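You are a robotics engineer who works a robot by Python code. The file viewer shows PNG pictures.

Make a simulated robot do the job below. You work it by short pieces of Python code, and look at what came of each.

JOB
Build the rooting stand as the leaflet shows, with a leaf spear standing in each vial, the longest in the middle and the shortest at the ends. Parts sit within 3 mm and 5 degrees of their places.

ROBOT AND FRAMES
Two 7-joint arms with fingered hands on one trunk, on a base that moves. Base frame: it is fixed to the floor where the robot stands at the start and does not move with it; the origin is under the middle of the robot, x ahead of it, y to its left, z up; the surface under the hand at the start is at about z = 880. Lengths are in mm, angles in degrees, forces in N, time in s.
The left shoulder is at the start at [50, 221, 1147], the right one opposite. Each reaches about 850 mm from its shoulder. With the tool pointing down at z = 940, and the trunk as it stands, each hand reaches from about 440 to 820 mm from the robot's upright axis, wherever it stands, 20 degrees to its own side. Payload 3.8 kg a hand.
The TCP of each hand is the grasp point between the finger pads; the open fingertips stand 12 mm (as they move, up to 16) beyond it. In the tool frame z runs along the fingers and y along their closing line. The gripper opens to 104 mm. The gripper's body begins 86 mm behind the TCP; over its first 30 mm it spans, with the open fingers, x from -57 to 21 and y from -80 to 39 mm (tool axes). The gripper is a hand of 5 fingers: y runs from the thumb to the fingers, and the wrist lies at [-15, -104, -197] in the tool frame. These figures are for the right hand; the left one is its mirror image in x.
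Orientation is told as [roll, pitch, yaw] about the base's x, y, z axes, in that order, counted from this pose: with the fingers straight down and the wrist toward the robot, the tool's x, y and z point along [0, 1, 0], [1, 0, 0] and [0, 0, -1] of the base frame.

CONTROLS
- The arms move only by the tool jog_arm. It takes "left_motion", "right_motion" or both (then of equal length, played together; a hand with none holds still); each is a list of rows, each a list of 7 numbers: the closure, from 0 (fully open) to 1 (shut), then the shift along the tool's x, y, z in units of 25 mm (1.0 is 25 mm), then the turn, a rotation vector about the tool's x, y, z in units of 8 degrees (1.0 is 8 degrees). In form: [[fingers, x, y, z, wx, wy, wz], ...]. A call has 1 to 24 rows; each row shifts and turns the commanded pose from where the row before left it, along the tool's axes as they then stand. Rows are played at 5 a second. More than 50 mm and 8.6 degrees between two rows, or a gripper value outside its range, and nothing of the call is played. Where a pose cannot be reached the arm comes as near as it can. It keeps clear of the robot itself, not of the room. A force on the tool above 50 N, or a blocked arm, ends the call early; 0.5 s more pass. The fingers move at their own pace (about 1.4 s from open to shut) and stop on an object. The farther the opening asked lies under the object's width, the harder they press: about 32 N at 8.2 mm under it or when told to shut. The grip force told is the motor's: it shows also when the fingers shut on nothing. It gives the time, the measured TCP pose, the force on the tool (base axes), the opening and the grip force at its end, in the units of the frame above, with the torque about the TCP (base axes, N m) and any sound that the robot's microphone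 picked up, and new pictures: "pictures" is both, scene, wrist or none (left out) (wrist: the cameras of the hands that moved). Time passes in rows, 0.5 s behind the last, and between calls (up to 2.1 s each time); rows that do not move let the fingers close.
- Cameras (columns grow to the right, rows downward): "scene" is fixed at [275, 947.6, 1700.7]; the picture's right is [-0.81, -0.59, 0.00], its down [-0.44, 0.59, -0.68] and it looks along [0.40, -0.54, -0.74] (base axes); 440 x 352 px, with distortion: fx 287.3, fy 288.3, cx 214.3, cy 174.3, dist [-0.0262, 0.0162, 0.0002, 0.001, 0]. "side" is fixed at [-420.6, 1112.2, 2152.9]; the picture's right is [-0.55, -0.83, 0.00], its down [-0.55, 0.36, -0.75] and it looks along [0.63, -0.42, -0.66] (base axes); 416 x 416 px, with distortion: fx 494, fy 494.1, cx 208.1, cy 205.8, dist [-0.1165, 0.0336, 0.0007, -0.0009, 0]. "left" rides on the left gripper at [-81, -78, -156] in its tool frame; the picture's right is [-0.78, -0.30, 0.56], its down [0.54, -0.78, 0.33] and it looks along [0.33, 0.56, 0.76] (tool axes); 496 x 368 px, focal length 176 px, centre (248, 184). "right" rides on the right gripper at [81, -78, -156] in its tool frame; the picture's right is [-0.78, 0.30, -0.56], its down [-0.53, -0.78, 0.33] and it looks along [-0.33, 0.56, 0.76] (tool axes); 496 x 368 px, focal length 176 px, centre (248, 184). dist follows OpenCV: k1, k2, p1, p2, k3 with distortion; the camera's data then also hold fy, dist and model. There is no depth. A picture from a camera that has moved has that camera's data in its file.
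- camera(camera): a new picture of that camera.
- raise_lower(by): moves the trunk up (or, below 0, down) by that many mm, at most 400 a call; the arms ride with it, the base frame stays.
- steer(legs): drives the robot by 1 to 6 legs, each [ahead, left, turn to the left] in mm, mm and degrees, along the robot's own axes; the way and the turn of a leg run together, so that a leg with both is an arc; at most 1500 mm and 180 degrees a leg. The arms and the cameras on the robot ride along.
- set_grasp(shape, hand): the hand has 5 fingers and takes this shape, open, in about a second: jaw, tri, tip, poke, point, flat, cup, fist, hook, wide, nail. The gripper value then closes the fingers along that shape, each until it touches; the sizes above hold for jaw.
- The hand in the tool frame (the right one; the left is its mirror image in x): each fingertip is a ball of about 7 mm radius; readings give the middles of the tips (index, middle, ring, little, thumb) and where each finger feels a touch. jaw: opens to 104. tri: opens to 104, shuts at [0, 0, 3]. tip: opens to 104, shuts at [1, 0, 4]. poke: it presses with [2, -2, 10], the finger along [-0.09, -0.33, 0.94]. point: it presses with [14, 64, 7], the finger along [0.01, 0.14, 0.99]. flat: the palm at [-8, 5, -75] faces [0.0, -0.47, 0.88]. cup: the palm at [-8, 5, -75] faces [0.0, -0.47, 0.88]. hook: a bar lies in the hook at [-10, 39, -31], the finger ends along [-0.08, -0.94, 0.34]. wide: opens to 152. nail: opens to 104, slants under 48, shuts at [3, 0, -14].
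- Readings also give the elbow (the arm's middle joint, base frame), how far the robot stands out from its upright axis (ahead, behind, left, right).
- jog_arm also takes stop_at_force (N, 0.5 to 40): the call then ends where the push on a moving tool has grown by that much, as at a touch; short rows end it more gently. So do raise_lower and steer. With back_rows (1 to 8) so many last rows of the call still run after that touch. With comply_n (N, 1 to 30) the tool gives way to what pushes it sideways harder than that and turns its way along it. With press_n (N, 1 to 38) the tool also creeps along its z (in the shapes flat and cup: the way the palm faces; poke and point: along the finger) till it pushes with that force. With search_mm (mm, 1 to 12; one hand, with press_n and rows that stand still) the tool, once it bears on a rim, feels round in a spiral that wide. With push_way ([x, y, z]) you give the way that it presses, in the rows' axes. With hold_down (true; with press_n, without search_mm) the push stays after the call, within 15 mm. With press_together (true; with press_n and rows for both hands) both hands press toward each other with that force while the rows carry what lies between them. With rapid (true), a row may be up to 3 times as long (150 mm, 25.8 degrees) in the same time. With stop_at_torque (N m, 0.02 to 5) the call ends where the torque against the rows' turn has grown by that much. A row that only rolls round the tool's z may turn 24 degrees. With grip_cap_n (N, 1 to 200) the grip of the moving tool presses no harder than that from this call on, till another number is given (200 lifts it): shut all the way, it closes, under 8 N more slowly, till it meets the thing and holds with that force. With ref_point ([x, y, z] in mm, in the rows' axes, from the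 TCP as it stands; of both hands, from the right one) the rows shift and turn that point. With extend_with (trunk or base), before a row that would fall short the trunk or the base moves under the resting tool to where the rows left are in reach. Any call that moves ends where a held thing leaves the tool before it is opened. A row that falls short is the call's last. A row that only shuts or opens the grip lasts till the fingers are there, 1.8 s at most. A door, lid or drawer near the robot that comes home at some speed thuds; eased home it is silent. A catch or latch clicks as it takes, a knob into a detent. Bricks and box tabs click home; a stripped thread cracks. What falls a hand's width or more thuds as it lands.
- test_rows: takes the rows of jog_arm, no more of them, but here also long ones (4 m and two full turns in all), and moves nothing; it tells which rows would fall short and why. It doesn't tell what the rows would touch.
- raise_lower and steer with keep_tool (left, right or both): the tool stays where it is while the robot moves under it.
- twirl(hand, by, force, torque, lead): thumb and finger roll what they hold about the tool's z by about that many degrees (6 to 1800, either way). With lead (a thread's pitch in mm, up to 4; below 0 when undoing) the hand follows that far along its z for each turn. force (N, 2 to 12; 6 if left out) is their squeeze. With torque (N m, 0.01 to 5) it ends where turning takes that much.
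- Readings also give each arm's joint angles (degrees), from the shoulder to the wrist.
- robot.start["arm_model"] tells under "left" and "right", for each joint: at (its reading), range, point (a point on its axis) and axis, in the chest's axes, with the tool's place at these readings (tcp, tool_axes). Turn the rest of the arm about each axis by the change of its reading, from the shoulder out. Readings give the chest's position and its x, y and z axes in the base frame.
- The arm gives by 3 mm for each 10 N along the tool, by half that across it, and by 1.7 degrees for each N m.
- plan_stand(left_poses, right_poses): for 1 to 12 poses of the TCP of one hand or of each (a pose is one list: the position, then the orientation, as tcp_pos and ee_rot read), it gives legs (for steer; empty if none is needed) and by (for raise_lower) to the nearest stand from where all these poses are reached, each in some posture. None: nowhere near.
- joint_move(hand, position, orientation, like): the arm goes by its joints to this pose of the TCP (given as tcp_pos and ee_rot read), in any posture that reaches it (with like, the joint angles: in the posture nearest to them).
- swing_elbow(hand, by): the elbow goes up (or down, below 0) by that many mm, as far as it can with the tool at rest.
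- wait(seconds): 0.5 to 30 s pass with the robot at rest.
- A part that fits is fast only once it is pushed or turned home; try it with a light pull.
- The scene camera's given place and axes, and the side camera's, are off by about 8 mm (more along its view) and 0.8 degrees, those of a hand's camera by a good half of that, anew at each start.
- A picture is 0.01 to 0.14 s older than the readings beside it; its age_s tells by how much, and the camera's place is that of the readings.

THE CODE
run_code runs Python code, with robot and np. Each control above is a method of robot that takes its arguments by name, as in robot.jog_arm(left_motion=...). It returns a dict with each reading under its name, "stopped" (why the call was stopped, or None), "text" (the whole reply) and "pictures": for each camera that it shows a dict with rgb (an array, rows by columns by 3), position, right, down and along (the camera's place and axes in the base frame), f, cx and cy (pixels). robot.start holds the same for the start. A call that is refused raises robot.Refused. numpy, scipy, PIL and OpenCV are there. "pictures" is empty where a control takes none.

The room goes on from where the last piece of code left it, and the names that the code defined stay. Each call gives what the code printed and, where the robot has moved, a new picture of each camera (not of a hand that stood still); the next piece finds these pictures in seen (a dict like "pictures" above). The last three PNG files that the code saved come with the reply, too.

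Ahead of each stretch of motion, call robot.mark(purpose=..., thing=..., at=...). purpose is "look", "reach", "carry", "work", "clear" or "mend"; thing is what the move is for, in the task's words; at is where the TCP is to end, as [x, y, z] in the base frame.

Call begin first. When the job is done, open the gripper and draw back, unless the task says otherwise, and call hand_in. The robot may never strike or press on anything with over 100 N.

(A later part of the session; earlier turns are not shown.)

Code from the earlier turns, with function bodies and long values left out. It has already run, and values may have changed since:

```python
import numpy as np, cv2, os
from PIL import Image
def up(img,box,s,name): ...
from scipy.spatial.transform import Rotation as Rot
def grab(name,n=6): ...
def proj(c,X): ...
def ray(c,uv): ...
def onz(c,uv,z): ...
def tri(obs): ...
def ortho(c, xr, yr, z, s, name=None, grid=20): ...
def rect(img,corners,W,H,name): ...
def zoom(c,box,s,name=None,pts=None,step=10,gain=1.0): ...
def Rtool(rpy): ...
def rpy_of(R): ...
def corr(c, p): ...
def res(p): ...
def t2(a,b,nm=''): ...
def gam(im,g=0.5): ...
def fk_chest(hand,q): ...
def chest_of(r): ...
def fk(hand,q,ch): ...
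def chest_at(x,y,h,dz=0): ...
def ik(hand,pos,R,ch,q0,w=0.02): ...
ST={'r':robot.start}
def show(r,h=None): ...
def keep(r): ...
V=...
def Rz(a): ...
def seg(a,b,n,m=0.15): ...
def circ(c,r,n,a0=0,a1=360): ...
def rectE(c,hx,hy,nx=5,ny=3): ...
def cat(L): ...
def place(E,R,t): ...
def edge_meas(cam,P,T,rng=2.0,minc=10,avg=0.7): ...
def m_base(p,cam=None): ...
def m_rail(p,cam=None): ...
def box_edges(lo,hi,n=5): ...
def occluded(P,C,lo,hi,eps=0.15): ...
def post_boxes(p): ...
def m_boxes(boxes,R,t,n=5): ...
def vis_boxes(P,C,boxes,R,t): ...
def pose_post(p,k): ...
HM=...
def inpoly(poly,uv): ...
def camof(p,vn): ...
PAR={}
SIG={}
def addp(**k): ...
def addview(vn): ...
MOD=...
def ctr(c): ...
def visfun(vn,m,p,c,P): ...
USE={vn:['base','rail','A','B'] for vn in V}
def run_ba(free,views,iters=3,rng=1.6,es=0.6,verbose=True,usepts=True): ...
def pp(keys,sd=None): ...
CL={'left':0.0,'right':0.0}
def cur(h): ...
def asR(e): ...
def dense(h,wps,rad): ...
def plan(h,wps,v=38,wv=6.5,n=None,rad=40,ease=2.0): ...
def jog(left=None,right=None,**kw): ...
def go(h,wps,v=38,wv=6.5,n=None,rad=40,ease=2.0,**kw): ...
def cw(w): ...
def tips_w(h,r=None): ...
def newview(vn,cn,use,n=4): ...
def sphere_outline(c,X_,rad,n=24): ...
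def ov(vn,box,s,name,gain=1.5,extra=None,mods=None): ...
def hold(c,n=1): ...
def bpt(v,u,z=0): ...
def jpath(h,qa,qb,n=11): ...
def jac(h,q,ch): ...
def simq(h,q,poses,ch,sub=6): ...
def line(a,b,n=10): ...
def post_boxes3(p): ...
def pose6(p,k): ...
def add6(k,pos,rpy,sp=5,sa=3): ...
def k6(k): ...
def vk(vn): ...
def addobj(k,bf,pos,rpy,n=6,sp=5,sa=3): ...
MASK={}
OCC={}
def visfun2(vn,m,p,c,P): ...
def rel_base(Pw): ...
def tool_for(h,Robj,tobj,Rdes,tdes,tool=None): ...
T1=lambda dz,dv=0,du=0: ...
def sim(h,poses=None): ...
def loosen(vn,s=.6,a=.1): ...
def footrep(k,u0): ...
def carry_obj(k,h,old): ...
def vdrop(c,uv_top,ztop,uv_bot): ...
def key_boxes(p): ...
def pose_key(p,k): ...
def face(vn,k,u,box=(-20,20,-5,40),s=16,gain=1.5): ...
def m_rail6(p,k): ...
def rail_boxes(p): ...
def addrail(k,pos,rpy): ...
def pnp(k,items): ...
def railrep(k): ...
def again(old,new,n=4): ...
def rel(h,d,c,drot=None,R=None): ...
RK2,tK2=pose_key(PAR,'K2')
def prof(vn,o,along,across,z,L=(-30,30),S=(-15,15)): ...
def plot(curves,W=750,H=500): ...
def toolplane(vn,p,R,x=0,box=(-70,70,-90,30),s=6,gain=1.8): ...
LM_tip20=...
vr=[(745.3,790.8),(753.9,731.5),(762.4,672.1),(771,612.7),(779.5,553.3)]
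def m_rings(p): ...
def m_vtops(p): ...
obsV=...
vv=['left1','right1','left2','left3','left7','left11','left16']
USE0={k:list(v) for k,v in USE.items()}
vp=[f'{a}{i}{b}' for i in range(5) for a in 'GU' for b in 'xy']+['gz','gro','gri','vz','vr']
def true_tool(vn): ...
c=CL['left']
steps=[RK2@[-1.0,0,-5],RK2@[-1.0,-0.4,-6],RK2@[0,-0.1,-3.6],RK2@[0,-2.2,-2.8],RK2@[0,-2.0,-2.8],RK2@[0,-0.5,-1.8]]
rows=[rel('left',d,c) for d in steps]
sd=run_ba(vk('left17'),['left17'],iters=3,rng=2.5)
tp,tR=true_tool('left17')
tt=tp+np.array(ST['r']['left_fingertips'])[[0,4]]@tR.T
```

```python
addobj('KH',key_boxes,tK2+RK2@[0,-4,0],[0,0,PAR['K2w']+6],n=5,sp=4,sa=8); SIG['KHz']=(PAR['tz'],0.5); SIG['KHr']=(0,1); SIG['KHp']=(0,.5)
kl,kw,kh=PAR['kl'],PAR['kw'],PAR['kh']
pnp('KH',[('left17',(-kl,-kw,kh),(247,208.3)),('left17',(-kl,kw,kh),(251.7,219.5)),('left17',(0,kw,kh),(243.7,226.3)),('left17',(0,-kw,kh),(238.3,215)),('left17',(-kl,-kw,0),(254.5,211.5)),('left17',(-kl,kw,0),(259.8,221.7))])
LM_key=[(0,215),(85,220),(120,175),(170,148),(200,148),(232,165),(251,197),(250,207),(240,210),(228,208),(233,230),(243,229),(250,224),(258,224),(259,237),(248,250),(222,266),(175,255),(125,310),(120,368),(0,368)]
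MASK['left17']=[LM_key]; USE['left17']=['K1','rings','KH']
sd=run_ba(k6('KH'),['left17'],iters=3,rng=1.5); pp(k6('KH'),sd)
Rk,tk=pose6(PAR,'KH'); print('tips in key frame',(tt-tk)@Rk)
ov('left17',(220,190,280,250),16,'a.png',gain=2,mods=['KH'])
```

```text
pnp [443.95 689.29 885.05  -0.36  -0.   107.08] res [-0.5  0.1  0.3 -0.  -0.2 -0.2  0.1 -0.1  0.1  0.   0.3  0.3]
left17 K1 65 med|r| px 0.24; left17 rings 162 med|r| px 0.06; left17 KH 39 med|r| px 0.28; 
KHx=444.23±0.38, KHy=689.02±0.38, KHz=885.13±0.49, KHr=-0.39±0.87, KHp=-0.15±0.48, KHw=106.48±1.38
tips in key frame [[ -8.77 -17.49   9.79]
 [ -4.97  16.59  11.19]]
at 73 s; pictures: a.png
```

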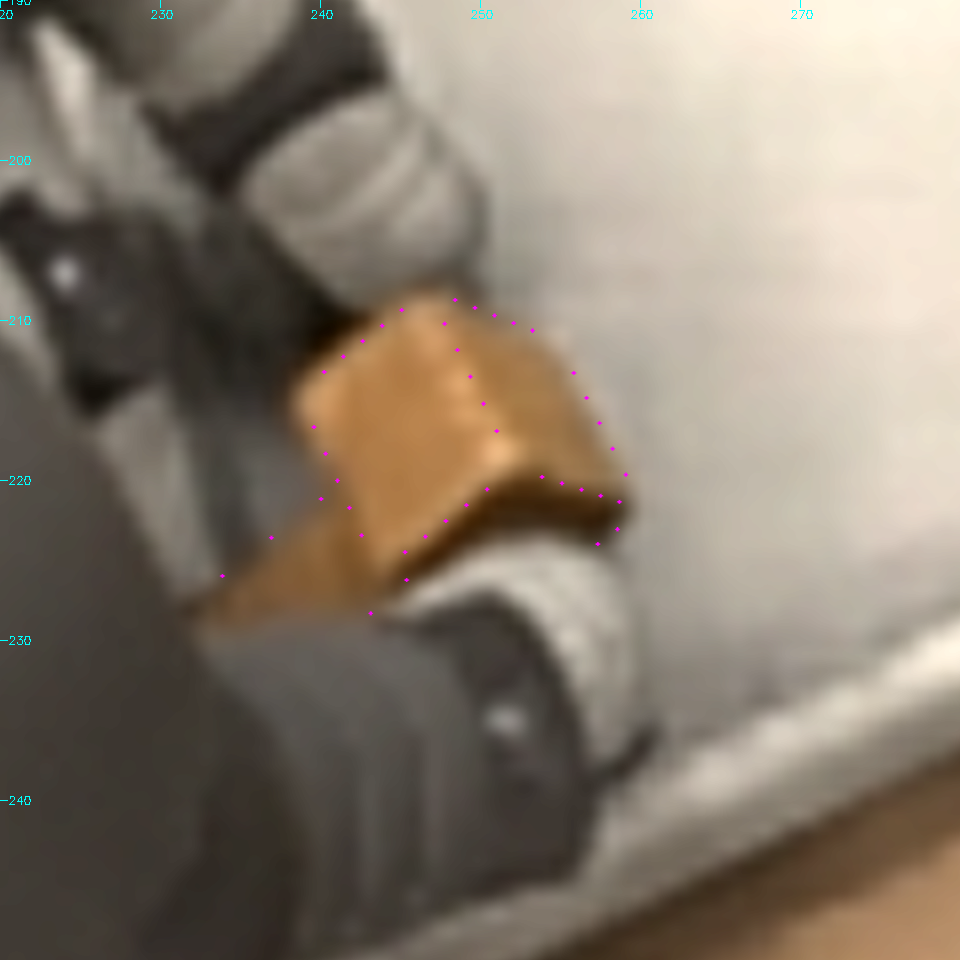

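```python
r=jog(left=[rel('left',Rk@[0.2,-0.4,0.6],CL['left'],[0,0,7])]+hold(CL['left'])+hold(1),grip_cap_n=18)
newview('left18','left',['K1','rings','KH']); loosen('left18',1,.15); MASK['left18']=[LM_key]
sd=run_ba(vk('left18')+k6('KH'),['left18'],iters=3,rng=2.2); pp(k6('KH'),sd)
ov('left18',(220,190,280,250),16,'a.png',gain=2,mods=['KH'])
```

```text
left pos [447.8, 682.1, 899.4] rot [0.1, 0.2, 16.7] F [-1.8, 0.4, 0.4] T [-0.04, 0.01, 0.08] w 10.9 gf 17.9
   q [81.9, 110.9, -86.1, 133.0, 61.8, -48.0, 42.9] el [23.8, 718.8, 1168.7] tips [[-2.2, 10.7, 4.2], [9.7, -4.3, -52.0], [25.1, -7.6, -59.7], [35.6, -7.9, -66.3], [0.1, -13.9, 3.2]]
{'left_mean force': [-0.22, -0.17, 0.23], 'left_touch': [[-1.8, 6.3, 4.0], None, None, None, [0.7, -8.5, 3.1]], 'right_mean force': [0.16, -0.08, 0.1], "left joints allow a turn about the tool's z of": [200.0, -130.0]}
left18 K1 62 med|r| px 0.29; left18 rings 136 med|r| px 0.06; left18 KH 40 med|r| px 0.23; 
KHx=444.61±0.46, KHy=688.82±0.69, KHz=885.16±0.49, KHr=-0.11±0.90, KHp=-0.07±0.48, KHw=105.65±1.43
at 75 s; pictures: scene, left, side, a.png
```

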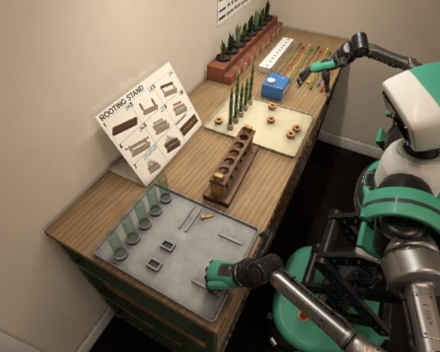

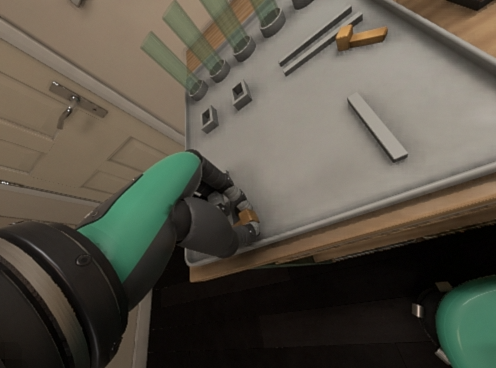

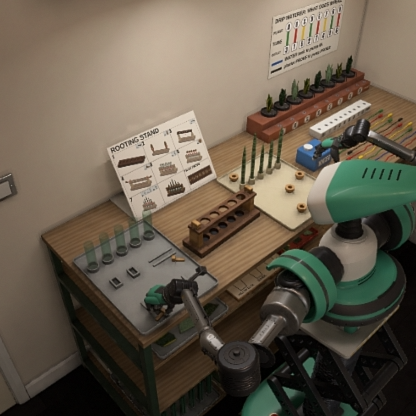

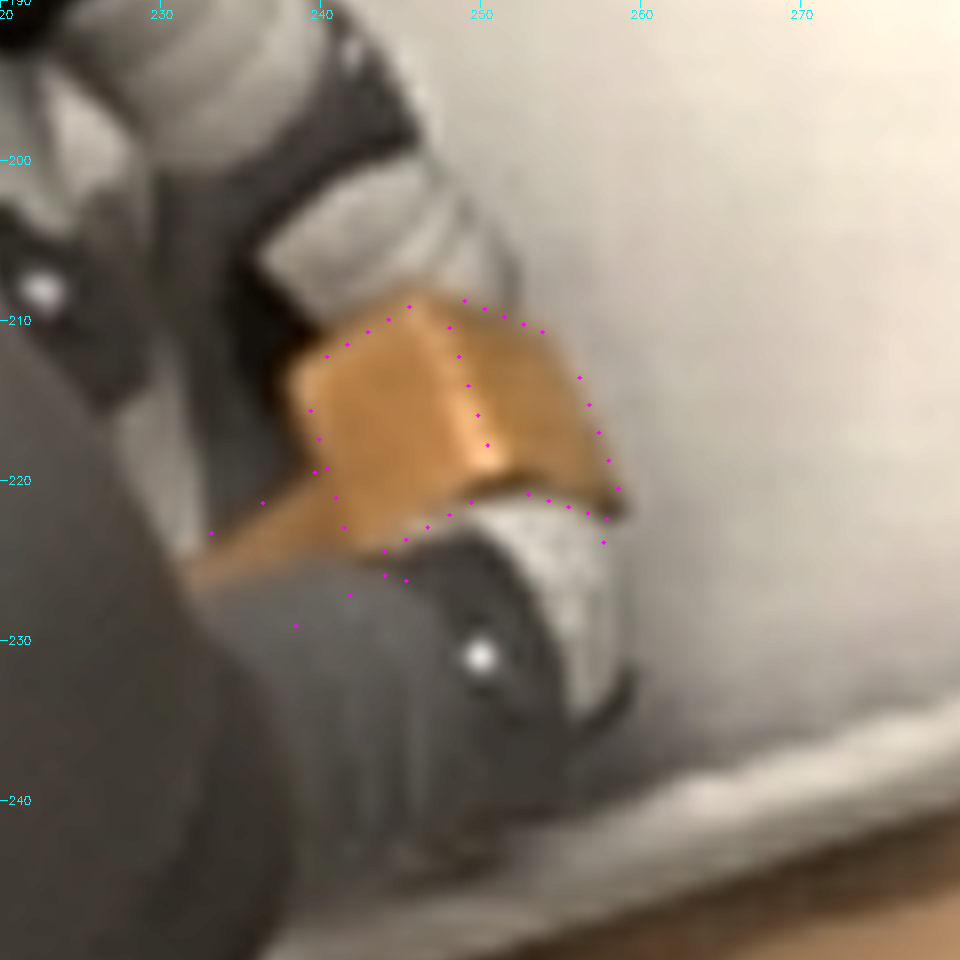

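```python
def standpt(v,u,z): return np.array([PAR['bx'],PAR['by'],0])+Rz(PAR['byaw'])@np.array([v,u,0])+[0,0,z]
Rb=Rz(PAR['byaw']); ZR=986.2
PAR['KHw']=107.0
tp,tR=true_tool('left18'); Rk,tk=pose6(PAR,'KH'); KREL=(tR.T@Rk,tR.T@(tk-tp)); print(KREL[1])
pa,Ra=tool_for('left',Rk,tk,Rz(PAR['byaw']+90),standpt(-0.3,-145.7-32.5-9,ZR+3.5),tool=(tp,tR)); print(pa,rpy_of(Ra))
p,R=cur('left')
wps=[(p+[3,0,60],None,1),([520,450,1020],Ra,1),([600,150,1025],Ra,1),(pa+Rb@[-12,-14,14],Ra,1),(pa,Ra,1)]
rows=plan('left',wps,v=42,rad=[30,90,60,15],ease=2.5); print(len(rows)); q=sim('left'); t=robot.test_rows(left_motion=rows)['text']; print(t)
robot.mark(purpose='carry',thing='key',at=[float(x) for x in pa+Rb@[0,38,-3]])
if 'every row is in reach' in t: r=jog(left=rows)
```

```text
[ 6.84 -1.92 14.58]
[ 701.97  113.96 1004.27] [ 0.06  0.22 11.29]
20
q end [101. -15. -82.  57.  53. -87.  73.] min [  82.  -15.  -85.   57.   53. -103.   40.] max [102. 112. -70. 141.  71. -49.  88.]
every row is in reach
left fingertips at the last pose, as now bent (base frame): [[714.0, 115.0, 1001.0], [697.0, 122.0, 1057.0], [691.0, 138.0, 1065.0], [688.0, 148.0, 1071.0], [689.0, 112.0, 1002.0]]
left pos [702.1, 116.0, 1006.0] rot [0.1, 0.2, 11.6] F [0.2, 0.5, -0.2] T [0.05, 0.0, -0.02] w 10.9 gf 17.9
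   q [105.6, -14.3, -89.0, 57.0, 60.8, -83.8, 75.8] el [421.9, 387.1, 1178.1] tips [[-3.1, 11.5, 4.3], [9.4, -3.4, -59.1], [25.3, -3.5, -64.9], [37.0, -6.1, -70.9], [-2.2, -12.7, 2.3]]
{'left_touch': [[-2.4, 7.3, 4.2], None, None, None, [-2.3, -9.2, 2.8]], "left joints allow a turn about the tool's z of": [100.0, -10.0]}
at 79 s; pictures: scene, left, side
```

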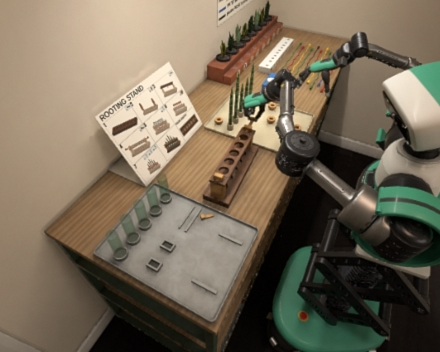

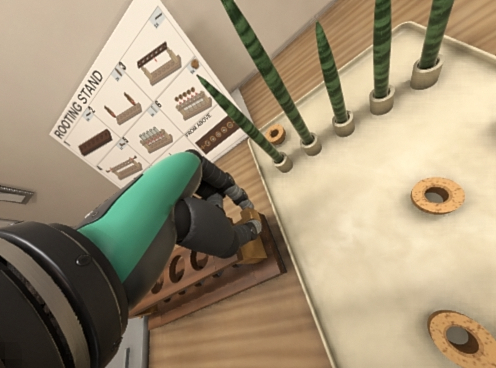

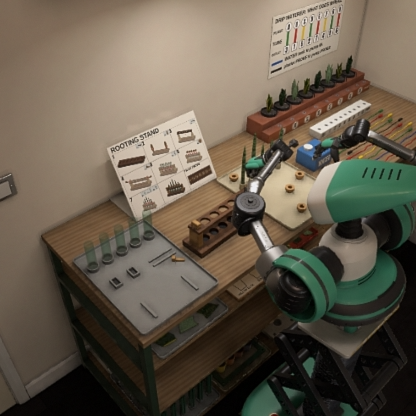

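```python
def setobj(k,R_,t_,sp=3,sa=4):
    e=Rot.from_matrix(R_).as_euler('xyz',degrees=True)
    for a,v in zip('xyzrpw',np.r_[t_,e]): PAR[k+a]=v; SIG[k+a]=(v,sp if a in 'xyz' else sa)
p,R=cur('left'); setobj('KH',R@KREL[0],p+R@(KREL[1]+[-1.8,0.5,0]))
newview('left19','left',['RH','P1s','KH','base']); loosen('left19',1,.15); MASK['left19']=[LM_key]
newview('right19','right',['RH','P1s','KH','base']); loosen('right19',1,.15)
newview('scene19','scene',['RH','P1s','KH','P2s']); newview('side19','side',['RH','P1s','KH','base'])
i1=ov('left19',(205,185,295,285),8,None,gain=1.7); i2=zoom(V['left19'][1],(205,185,295,285),8,None,gain=1.7); Image.fromarray(np.hstack([i1,i2])).save('a.png')
i1=ov('right19',(90,35,180,125),8,None,gain=1.3); i2=zoom(V['right19'][1],(90,35,180,125),8,None,gain=1.3); Image.fromarray(np.hstack([i1,i2])).save('b.png')
i1=zoom(V['scene19'][1],(230,100,275,150),16,None,gain=1.1); i2=zoom(V['side19'][1],(232,160,277,210),16,None,gain=1.3); Image.fromarray(np.hstack([i1,i2])).save('c.png')
```

```text
at 79 s; pictures: a.png, b.png, c.png
```

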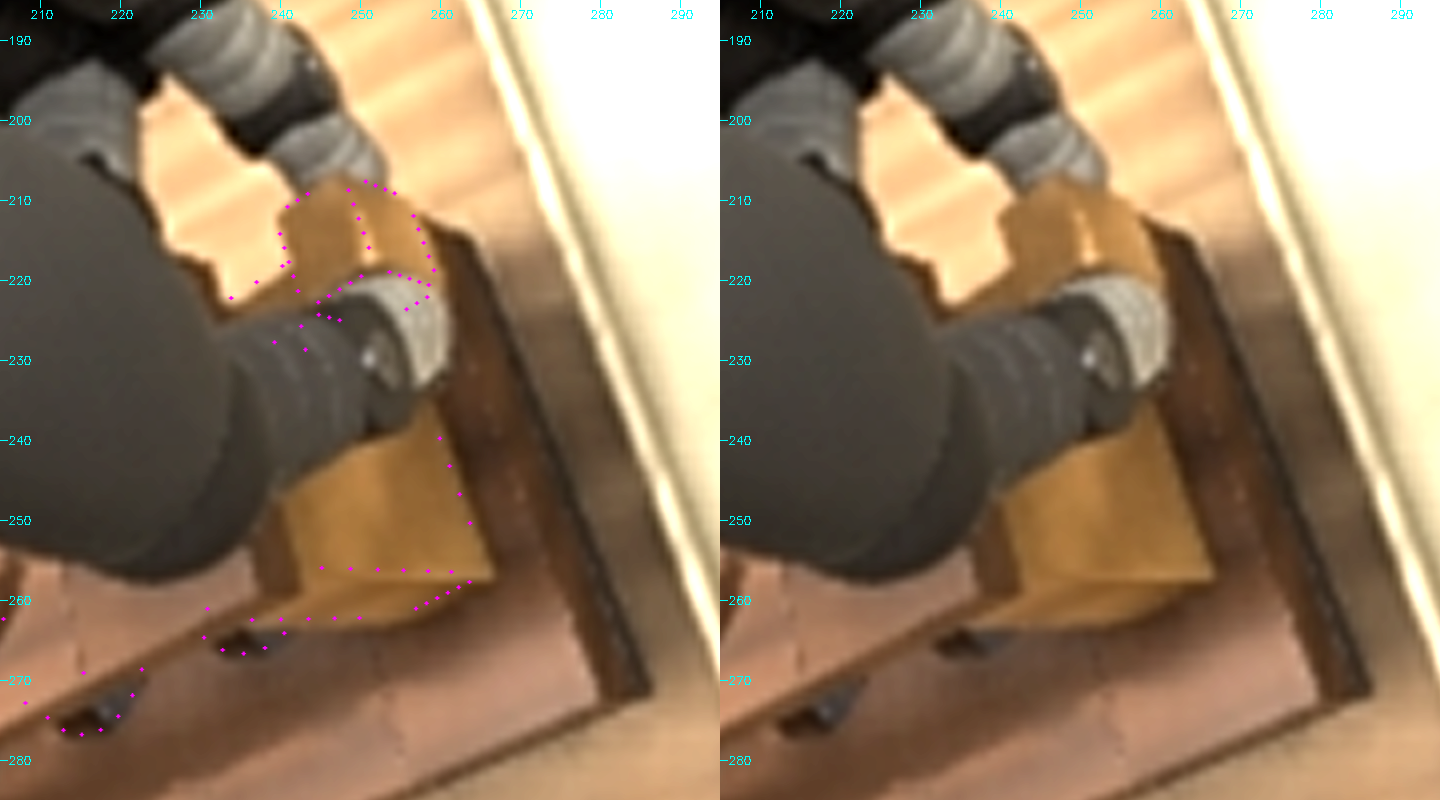

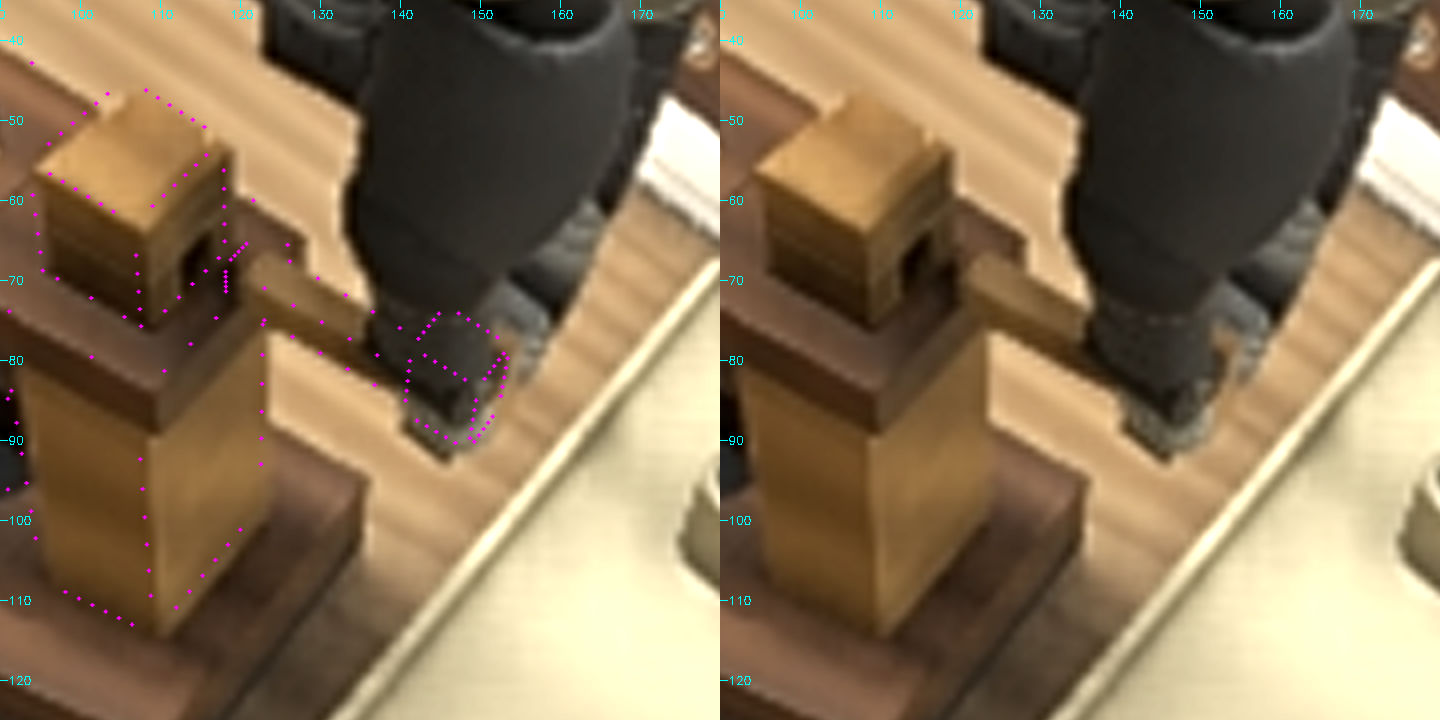

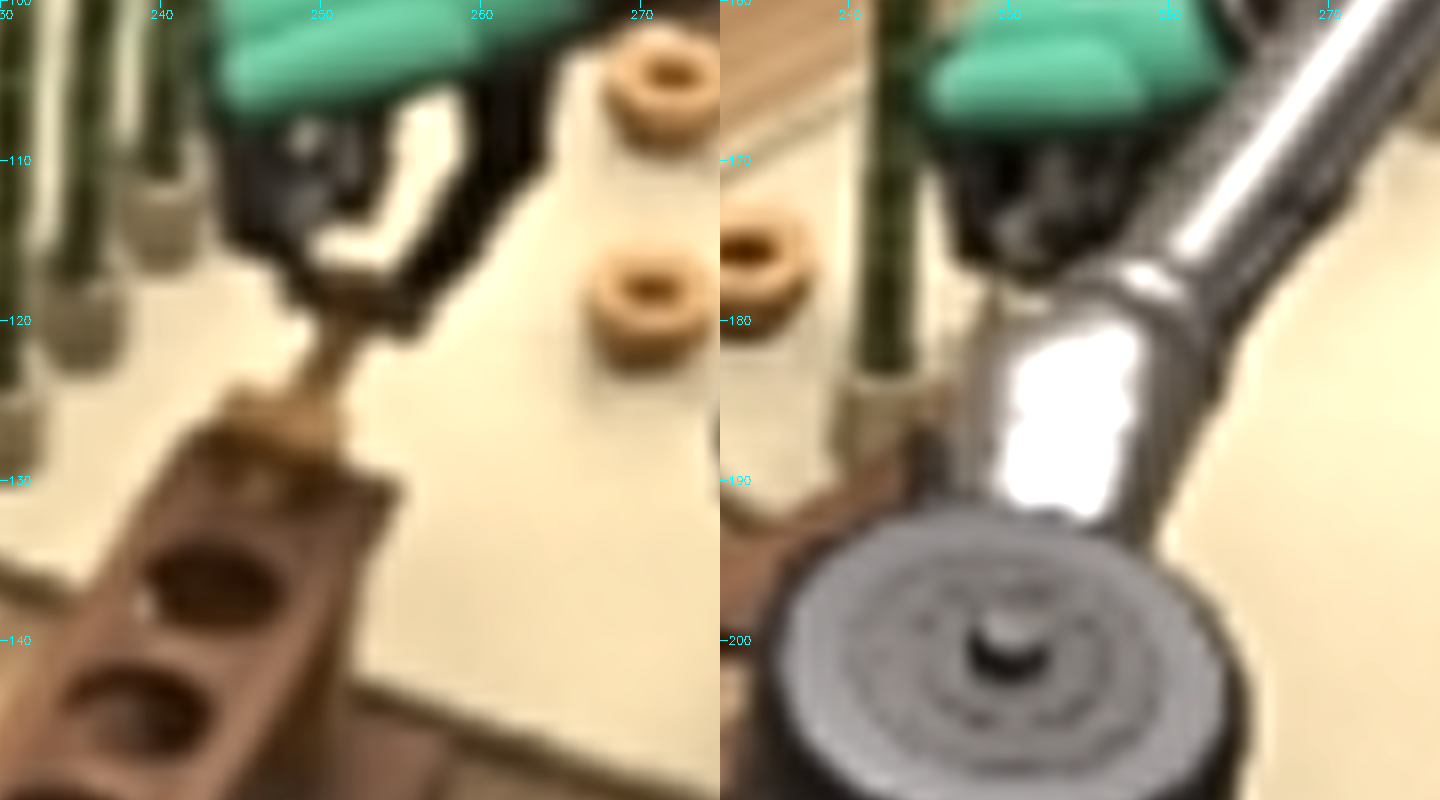

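```python
addp(bhw=(48.5,1),bhl=(159.9,1))
MOD['bout']=lambda p:place(cat([seg([-p['bhw'],-p['bhl'],0],[-p['bhw'],p['bhl'],0],30,0.02),seg([p['bhw'],-p['bhl'],0],[p['bhw'],p['bhl'],0],30,0.02)]+[seg([-p['bhw'],s*p['bhl'],0],[p['bhw'],s*p['bhl'],0],10,0.08) for s in(-1,1)]),Rz(p['byaw']),np.array([p['bx'],p['by'],p['bz']]))
MASK['left19']=[[(0,215),(85,220),(120,175),(170,148),(200,148),(232,165),(251,197),(253,207),(246,206),(240,210),(228,208),(233,226),(243,224),(250,218),(260,219),(262,232),(256,239),(241,247),(228,259),(210,256),(175,250),(125,310),(120,368),(0,368)]]
MASK['right19']=[HM['right'],[(120,0),(175,0),(170,50),(160,76),(153,75),(150,80),(152,92),(145,94),(139,88),(135,78),(131,60)]]
MASK['scene19']=[[(240,90),(300,90),(300,200),(262,200),(262,124),(254,123),(252.5,120),(249,120),(240,116)]]
for vn in ['left19','right19','scene19']: USE[vn]=['RH','P1s','base','bout']
OCC['scene19']=['P2s']
sd=run_ba(vk('left19')+vk('right19'),['left19','right19'],iters=3,rng=2.5); pp(vk('left19')+vk('right19'),sd)
tp,tR=true_tool('left19'); print(tp,rpy_of(tR)); setobj('KH',tR@KREL[0],tp+tR@(KREL[1]+[-1.8,0.5,0]),2,3)
for vn in ['left19','right19','scene19']: USE[vn]+=['KH']
MOD['KH']=lambda p:m_boxes(key_boxes(p),*pose6(p,'KH'),7)
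sd=run_ba(k6('KH'),['left19','right19','scene19'],iters=4,rng=1.8); pp(k6('KH'),sd)
def keyrep(pk,s):
    Rk,tk=pose6(PAR,'KH'); Rp,tpp=pose6(PAR,pk); o=tpp+Rb@[0,s*8,0]; o[2]=ZR
    print('tip',Rb.T@(tk+Rk@[PAR['sl'],0,0]-o),'head',Rb.T@(tk-o),'dir',Rb.T@Rk[:,0],'up',Rb.T@Rk[:,2])
keyrep('P1s',-1)
i1=ov('left19',(225,195,275,245),14,None,gain=1.7); i2=ov('right19',(105,50,160,100),14,None,gain=1.5); Image.fromarray(np.hstack([i1,i2])).save('a.png'); ov('scene19',(235,110,265,140),24,'b.png',gain=1.1)
```

```text
left19 RH 66 med|r| px 0.18; left19 P1s 20 med|r| px 0.22; left19 base 32 med|r| px 0.35; left19 bout 40 med|r| px 0.46; right19 RH 64 med|r| px 0.11; right19 P1s 63 med|r| px 0.18; right19 base 43 med|r| px 0.15; right19 bout 23 med|r| px 0.55; 
left19_0=-0.70±0.48, left19_1=-0.27±0.45, left19_2=1.19±0.56, left19_3=0.14±0.09, left19_4=-0.13±0.09, left19_5=-0.06±0.08, right19_0=-0.43±0.53, right19_1=-0.63±0.61, right19_2=-0.42±0.64, right19_3=0.07±0.10, right19_4=-0.08±0.08, right19_5=-0.05±0.08
[ 703.67  117.49 1005.9 ] [ 0.13 -0.   11.62]
left19 RH 66 med|r| px 0.18; left19 P1s 19 med|r| px 0.19; left19 base 32 med|r| px 0.35; left19 bout 39 med|r| px 0.46; left19 KH 37 med|r| px 0.27; right19 RH 64 med|r| px 0.11; right19 P1s 62 med|r| px 0.17; right19 base 43 med|r| px 0.15; right19 bout 23 med|r| px 0.55; right19 KH 50 med|r| px 0.1; scene19 RH 170 med|r| px 0.17; scene19 P1s 47 med|r| px 0.16; scene19 base 28 med|r| px 0.12; scene19 bout 48 med|r| px 0.2; scene19 KH 43 med|r| px 0.28; 
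KHx=700.11±0.39, KHy=119.47±0.28, KHz=993.07±0.49, KHr=-0.46±1.99, KHp=1.92±0.64, KHw=104.63±0.90
tip [ -0.52 -10.17   5.79] head [  1.23 -42.59   6.87] dir [-0.05  1.   -0.03] up [-0.01  0.03  1.  ]
at 79 s; pictures: a.png, b.png
```

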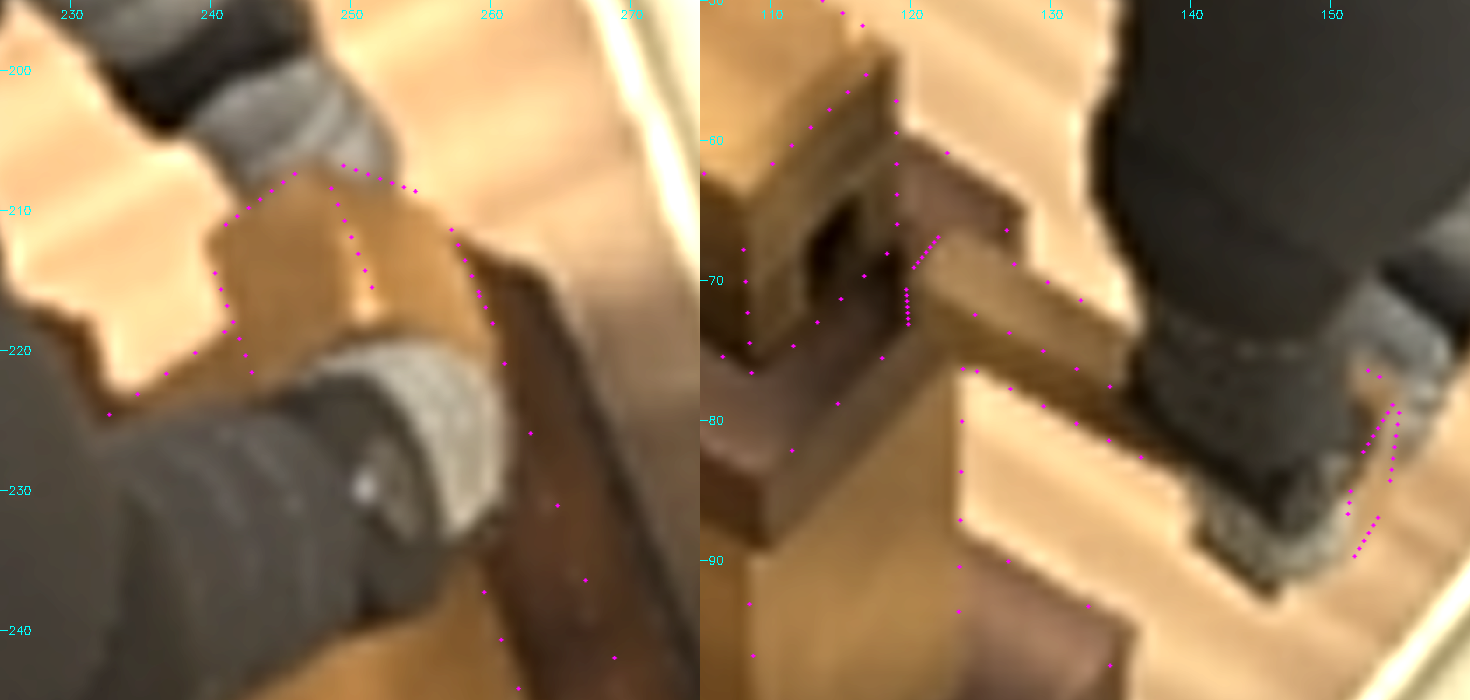

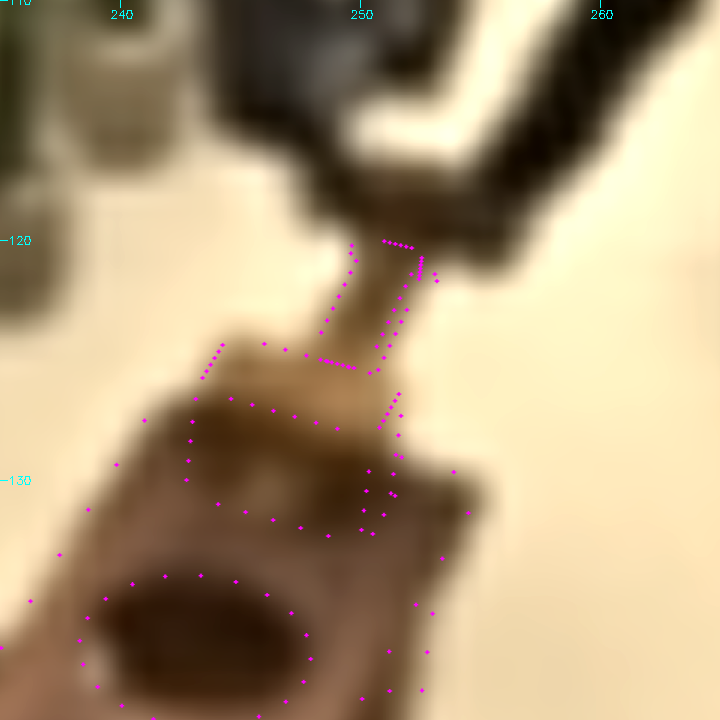

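```python
def move_obj(h,k,Rdes,tdes,c=1,n=2,**kw):
    p,R=cur(h); Ro,to=pose6(PAR,k); pa,Ra=tool_for(h,Ro,to,Rdes,tdes)
    r=jog(**{h:plan(h,[(pa,Ra,c)],n=n,ease=0.5)},**kw); setobj(k,Rdes,tdes,1.2,2); return r
def hole_o(pk,s):
    o=pose6(PAR,pk)[1]+Rb@[0,s*8,0]; o[2]=ZR; return o
Rdes=Rz(PAR['byaw']+90)@Rot.from_euler('y',0.8,degrees=True).as_matrix()
tipd=hole_o('P1s',-1)+Rb@[0,-3,1.0]
robot.mark(purpose='work',thing='key',at=[float(x) for x in cur('left')[0]+Rb@[0,40,-5]])
r=move_obj('left','KH',Rdes,tipd-Rdes@[PAR['sl'],0,0])
for c in ['left','right','scene']: again(c+'19',c+'20'); USE[c+'20']=['RH','P1s','base','KH']
loosen('left20',1,.15); loosen('right20',1,.15)
MASK['right20']=[HM['right'],[(115,0),(175,0),(165,50),(153,76),(147,75),(143,80),(145,92),(138,94),(132,88),(128,78),(124,60)]]
MASK['scene20']=[[(240,90),(300,90),(300,200),(262,200),(262,126),(253,125.5),(251.7,122),(248,122),(240,118)]]
sd=run_ba(k6('KH')+vk('left20')+vk('right20'),['left20','right20','scene20'],iters=4,rng=2.0); pp(k6('KH'),sd); keyrep('P1s',-1)
i1=ov('right20',(100,50,155,100),14,None,gain=1.7); i2=zoom(V['right20'][1],(100,50,155,100),14,None,gain=1.7); Image.fromarray(np.hstack([i1,i2])).save('a.png'); ov('left20',(215,195,285,270),12,'b.png',gain=1.7)
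```

```text
left pos [699.6, 120.2, 999.5] rot [1.1, 0.5, 8.3] F [-0.7, 1.2, -0.4] T [-0.01, 0.02, 0.01] w 10.9 gf 17.6
   q [104.9, -12.0, -89.1, 60.0, 60.8, -82.8, 73.3] el [427.1, 399.0, 1178.8] tips [[-3.1, 11.5, 4.3], [9.4, -3.4, -59.1], [25.3, -3.5, -64.9], [37.0, -6.1, -70.9], [-2.2, -12.7, 2.3]]
{'left_touch': [[-2.9, 7.1, 3.8], None, None, None, [-2.3, -9.0, 3.2]], "left joints allow a turn about the tool's z of": [90.0, -20.0]}
left20 RH 78 med|r| px 0.13; left20 P1s 20 med|r| px 0.11; left20 base 32 med|r| px 0.14; left20 KH 33 med|r| px 0.21; right20 RH 63 med|r| px 0.11; right20 P1s 62 med|r| px 0.17; right20 base 44 med|r| px 0.12; right20 KH 54 med|r| px 0.2; scene20 RH 169 med|r| px 0.16; scene20 P1s 50 med|r| px 0.18; scene20 base 26 med|r| px 0.13; scene20 KH 27 med|r| px 0.33; 
KHx=698.69±0.41, KHy=126.78±0.34, KHz=987.33±0.57, KHr=0.37±1.56, KHp=1.75±0.65, KHw=100.28±0.88
tip [ 2.03 -2.69  0.14] head [  1.3  -35.16   1.13] dir [ 0.02  1.   -0.03] up [0.01 0.03 1.  ]
at 80 s; pictures: scene, left, side, a.png, b.png
```

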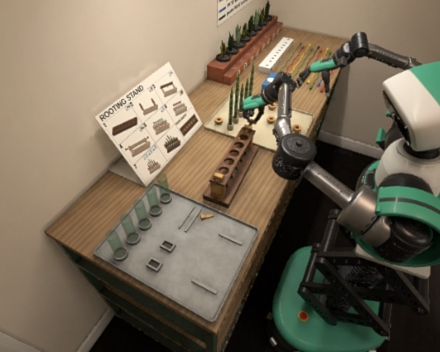

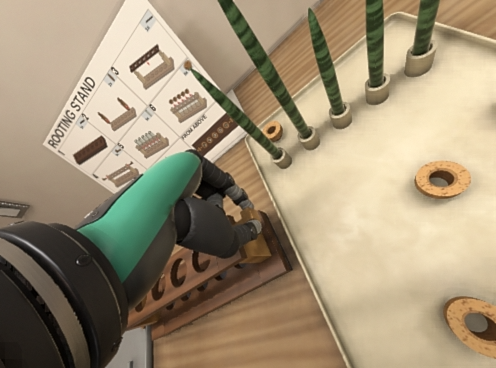

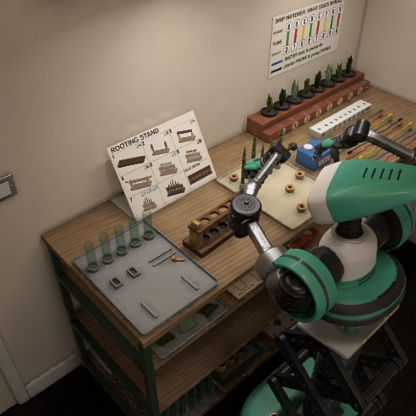

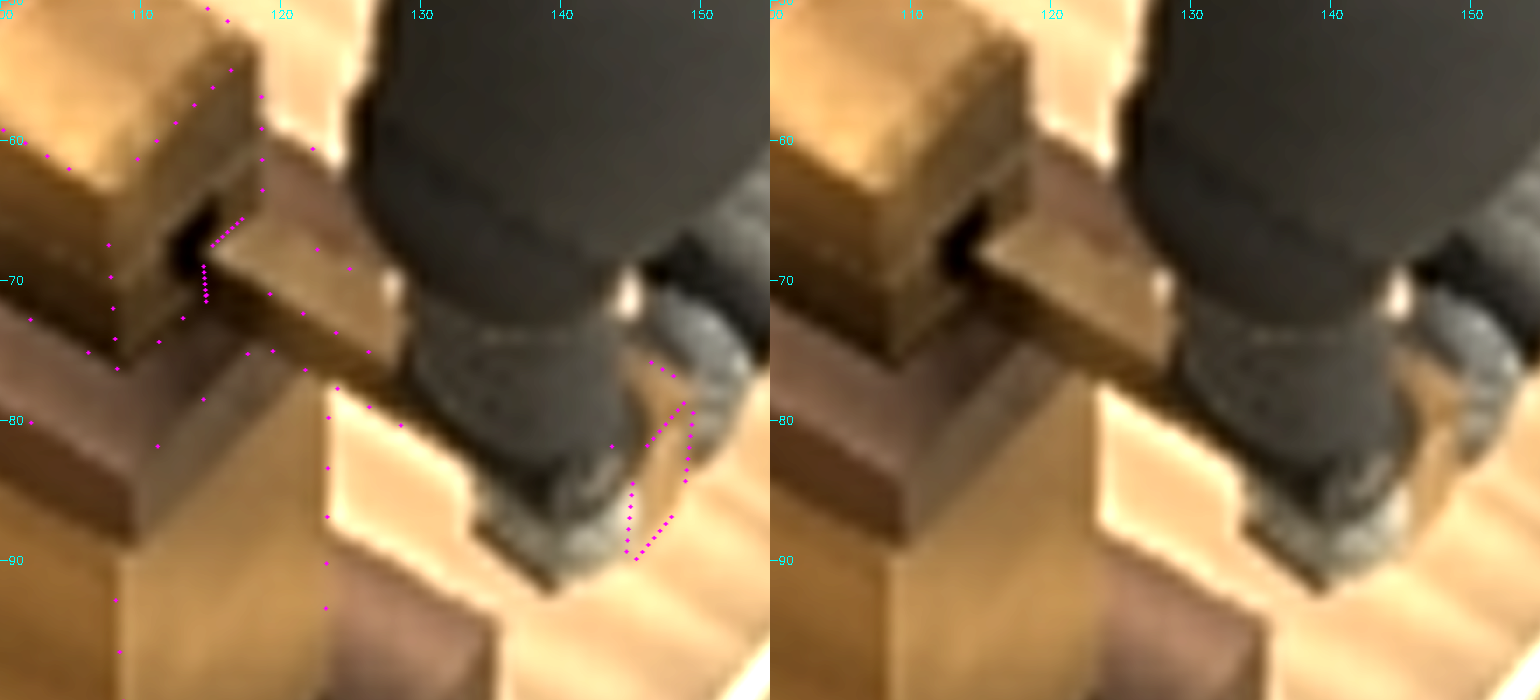

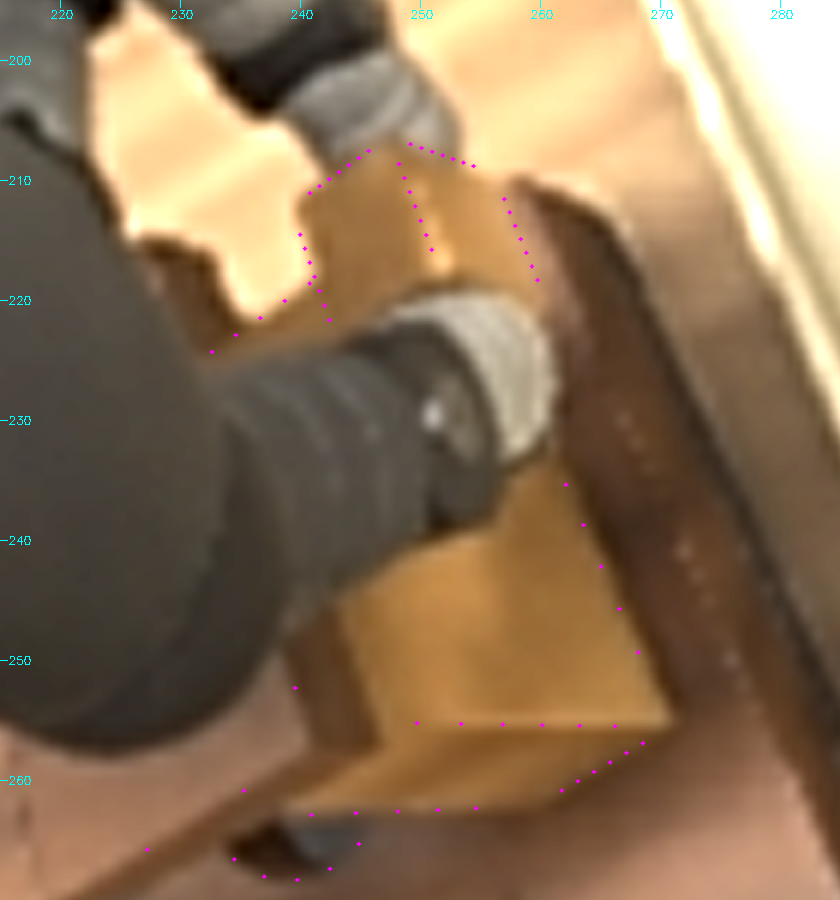

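```python
Rk,tk=pose6(PAR,'KH')
rows=[rel('left',Rb@[-1.35,0.3,0.0],1,[0,0,0.5])]+hold(1)+[rel('left',Rb@[0,1.5,0],1)]*6+[rel('left',Rb@[0,3,0],1)]*3
p1,R1=cur('left')
r=jog(left=rows,stop_at_force=2.5); print(Rb.T@(cur('left')[0]-p1))
c=grab('right',4); zoom(c,(90,45,155,100),16,'a.png',gain=1.7)
```

```text
left pos [697.3, 127.5, 1000.3] rot [1.2, 0.5, 8.8] F [-0.3, -1.1, 0.3] T [0.04, -0.02, 0.01] w 11.0 gf 17.8
   q [104.7, -10.3, -89.0, 62.5, 60.4, -83.6, 74.5] el [423.8, 408.7, 1179.5] tips [[-3.1, 11.5, 4.3], [9.4, -3.4, -59.1], [25.3, -3.5, -64.9], [37.0, -6.1, -70.9], [-3.9, -13.7, 1.9]]
STOPPED stopped in row 9 (left hand): the force on the tool changed by as much as was asked; the commanded pose now lies on the row's line, as far along as the tool got
{'left_touch': [[-3.0, 6.7, 4.7], None, None, None, [-3.1, -9.2, 2.9]], "left joints allow a turn about the tool's z of": [100.0, -20.0], 'stopped in row 9 (left hand)': "the force on the tool changed by as much as was asked; the commanded pose now lies on the row's line, as far along as the tool got"}
[-0.79  7.61  0.8 ]
at 83 s; pictures: scene, left, side, a.png
```

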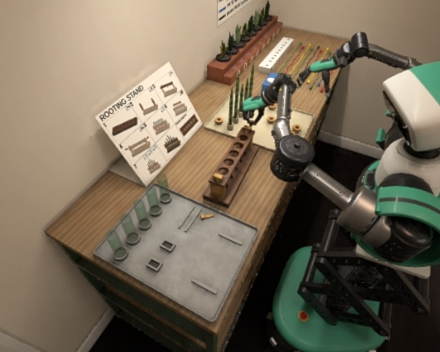

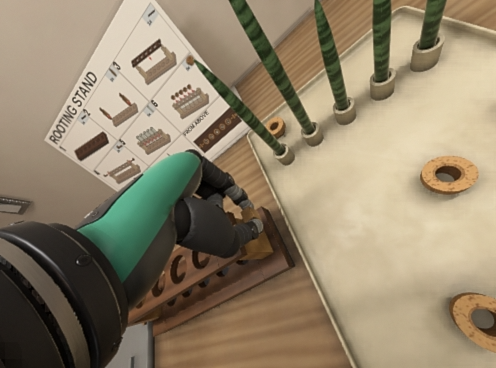

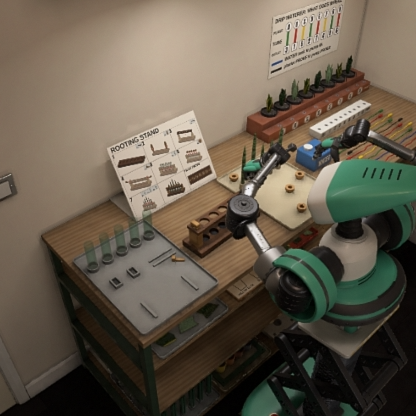

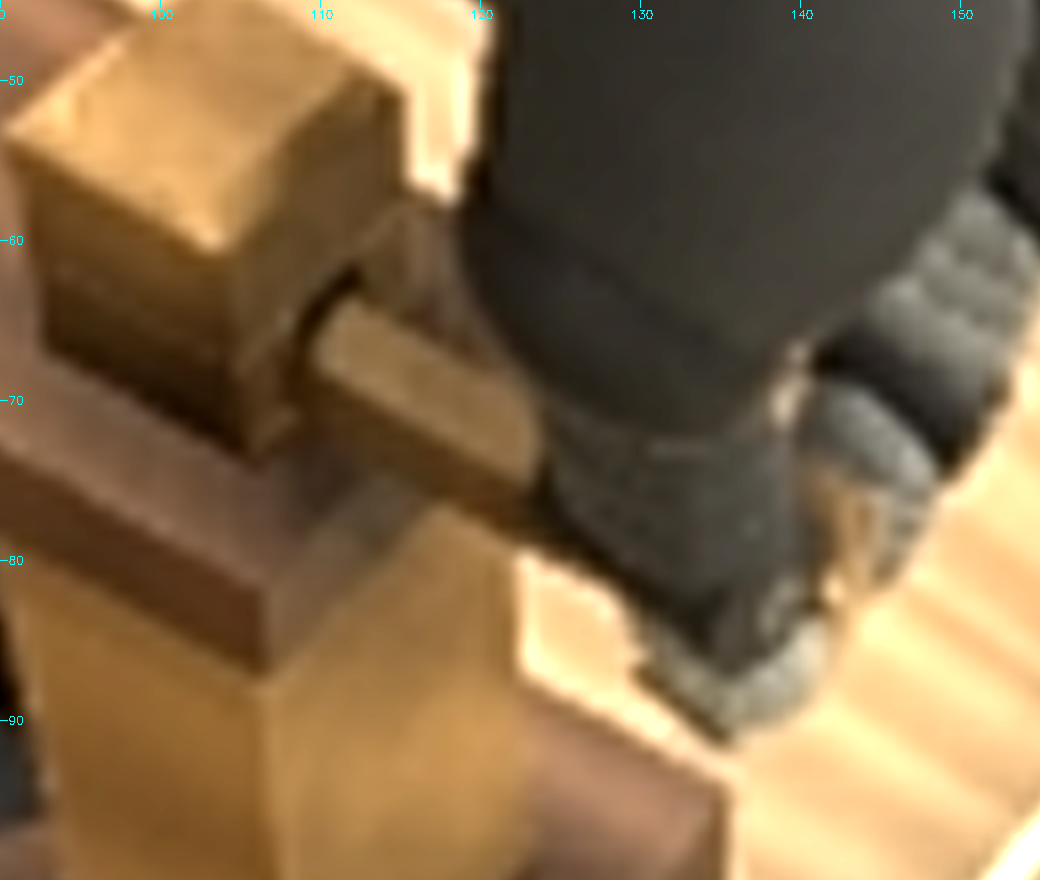

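```python
SAVE=dict(PAR); SAVES=dict(SIG)
for c in ['left','right','scene']: again(c+'20',c+'21'); USE[c+'21']=['RH','P1s','base','KH']
newview('side21','side',['RH','P2s','base']); MASK['side21']=[[(235,150),(300,150),(300,230),(235,230)]]
USE['scene21']+=['P2s']; OCC['scene21']=[]
loosen('left21',1,.15); loosen('right21',1,.15)
MASK['right21']=[HM['right'],[(110,0),(175,0),(160,50),(149,76),(142,74),(139,80),(141,91),(135,94),(128,87),(122,76),(118,60)]]
MASK['scene21']=[[(240,90),(300,90),(300,200),(262,200),(262,127),(252.5,126.5),(251,123.5),(247,123.5),(240,119)]]
Rk,tk=pose6(PAR,'KH'); setobj('KH',Rk,tk+Rb@[-1.3,7,0],2,3)
Rl=Rot.from_rotvec(Rb[:,0]*np.radians(-2.5)).as_matrix()
for k,s in(('P1s',-1),('P2s',1)):
    setobj(k,Rl@Rb,bpt(0,s*PAR['md'])+Rl@[0,0,69.5],2,3)
R_,t_=pose6(PAR,'RH'); setobj('RH',R_,t_+Rb@[0,3.2,0],3,2)
sd=run_ba(k6('KH')+k6('P1s')+k6('P2s')+k6('RH')+vk('left21')+vk('right21'),['left21','right21','scene21','side21'],iters=4,rng=2.2); pp(k6('KH'),sd); keyrep('P1s',-1)
def standrep():
    for k,s in (('P1s',-1),('P2s',1)):
        R_,t_=pose6(PAR,k); print(k,'foot',rel_base(t_-R_[:,2]*PAR['ph'])-[0,s*PAR['md'],0],'shoulder',rel_base(t_)-[0,s*PAR['md'],PAR['ph']],'lean deg',np.degrees(Rb.T@R_[:,2])[:2])
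    R_,t_=pose6(PAR,'RH'); print('rail',rel_base(t_),[round(float(PAR['RH'+a]),2) for a in 'rpw'])
standrep()
ov('right21',(60,35,160,135),10,'a.png',gain=1.6); ov('scene21',(195,110,275,215),10,'b.png',gain=1.2); ov('side21',(175,170,260,260),11,'c.png',gain=1.5)
```

```text
left21 RH 71 med|r| px 0.12; left21 P1s 23 med|r| px 0.08; left21 base 33 med|r| px 0.13; left21 KH 20 med|r| px 0.22; right21 RH 59 med|r| px 0.09; right21 P1s 61 med|r| px 0.17; right21 base 44 med|r| px 0.11; right21 KH 27 med|r| px 0.32; scene21 RH 169 med|r| px 0.14; scene21 P1s 50 med|r| px 0.23; scene21 base 27 med|r| px 0.1; scene21 KH 18 med|r| px 0.13; scene21 P2s 58 med|r| px 0.13; side21 RH 110 med|r| px 0.12; side21 P2s 59 med|r| px 0.11; side21 base 58 med|r| px 0.15; 
KHx=694.56±0.54, KHy=134.23±0.57, KHz=985.83±0.77, KHr=0.79±2.30, KHp=1.58±1.43, KHw=102.24±1.55
tip [-1.28  2.47 -1.27] head [ -0.89 -30.    -0.37] dir [-0.01  1.   -0.03] up [0.01 0.03 1.  ]
P1s foot [-0.34  0.16  1.92] shoulder [-0.66  3.13  1.86] lean deg [-0.27  2.47]
P2s foot [-0.01  0.8   2.45] shoulder [-0.37  2.74  2.42] lean deg [-0.3   1.62]
rail [-0.58  3.22 82.39] [0.04, 0.27, 11.53]
at 83 s; pictures: a.png, b.png, c.png
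```

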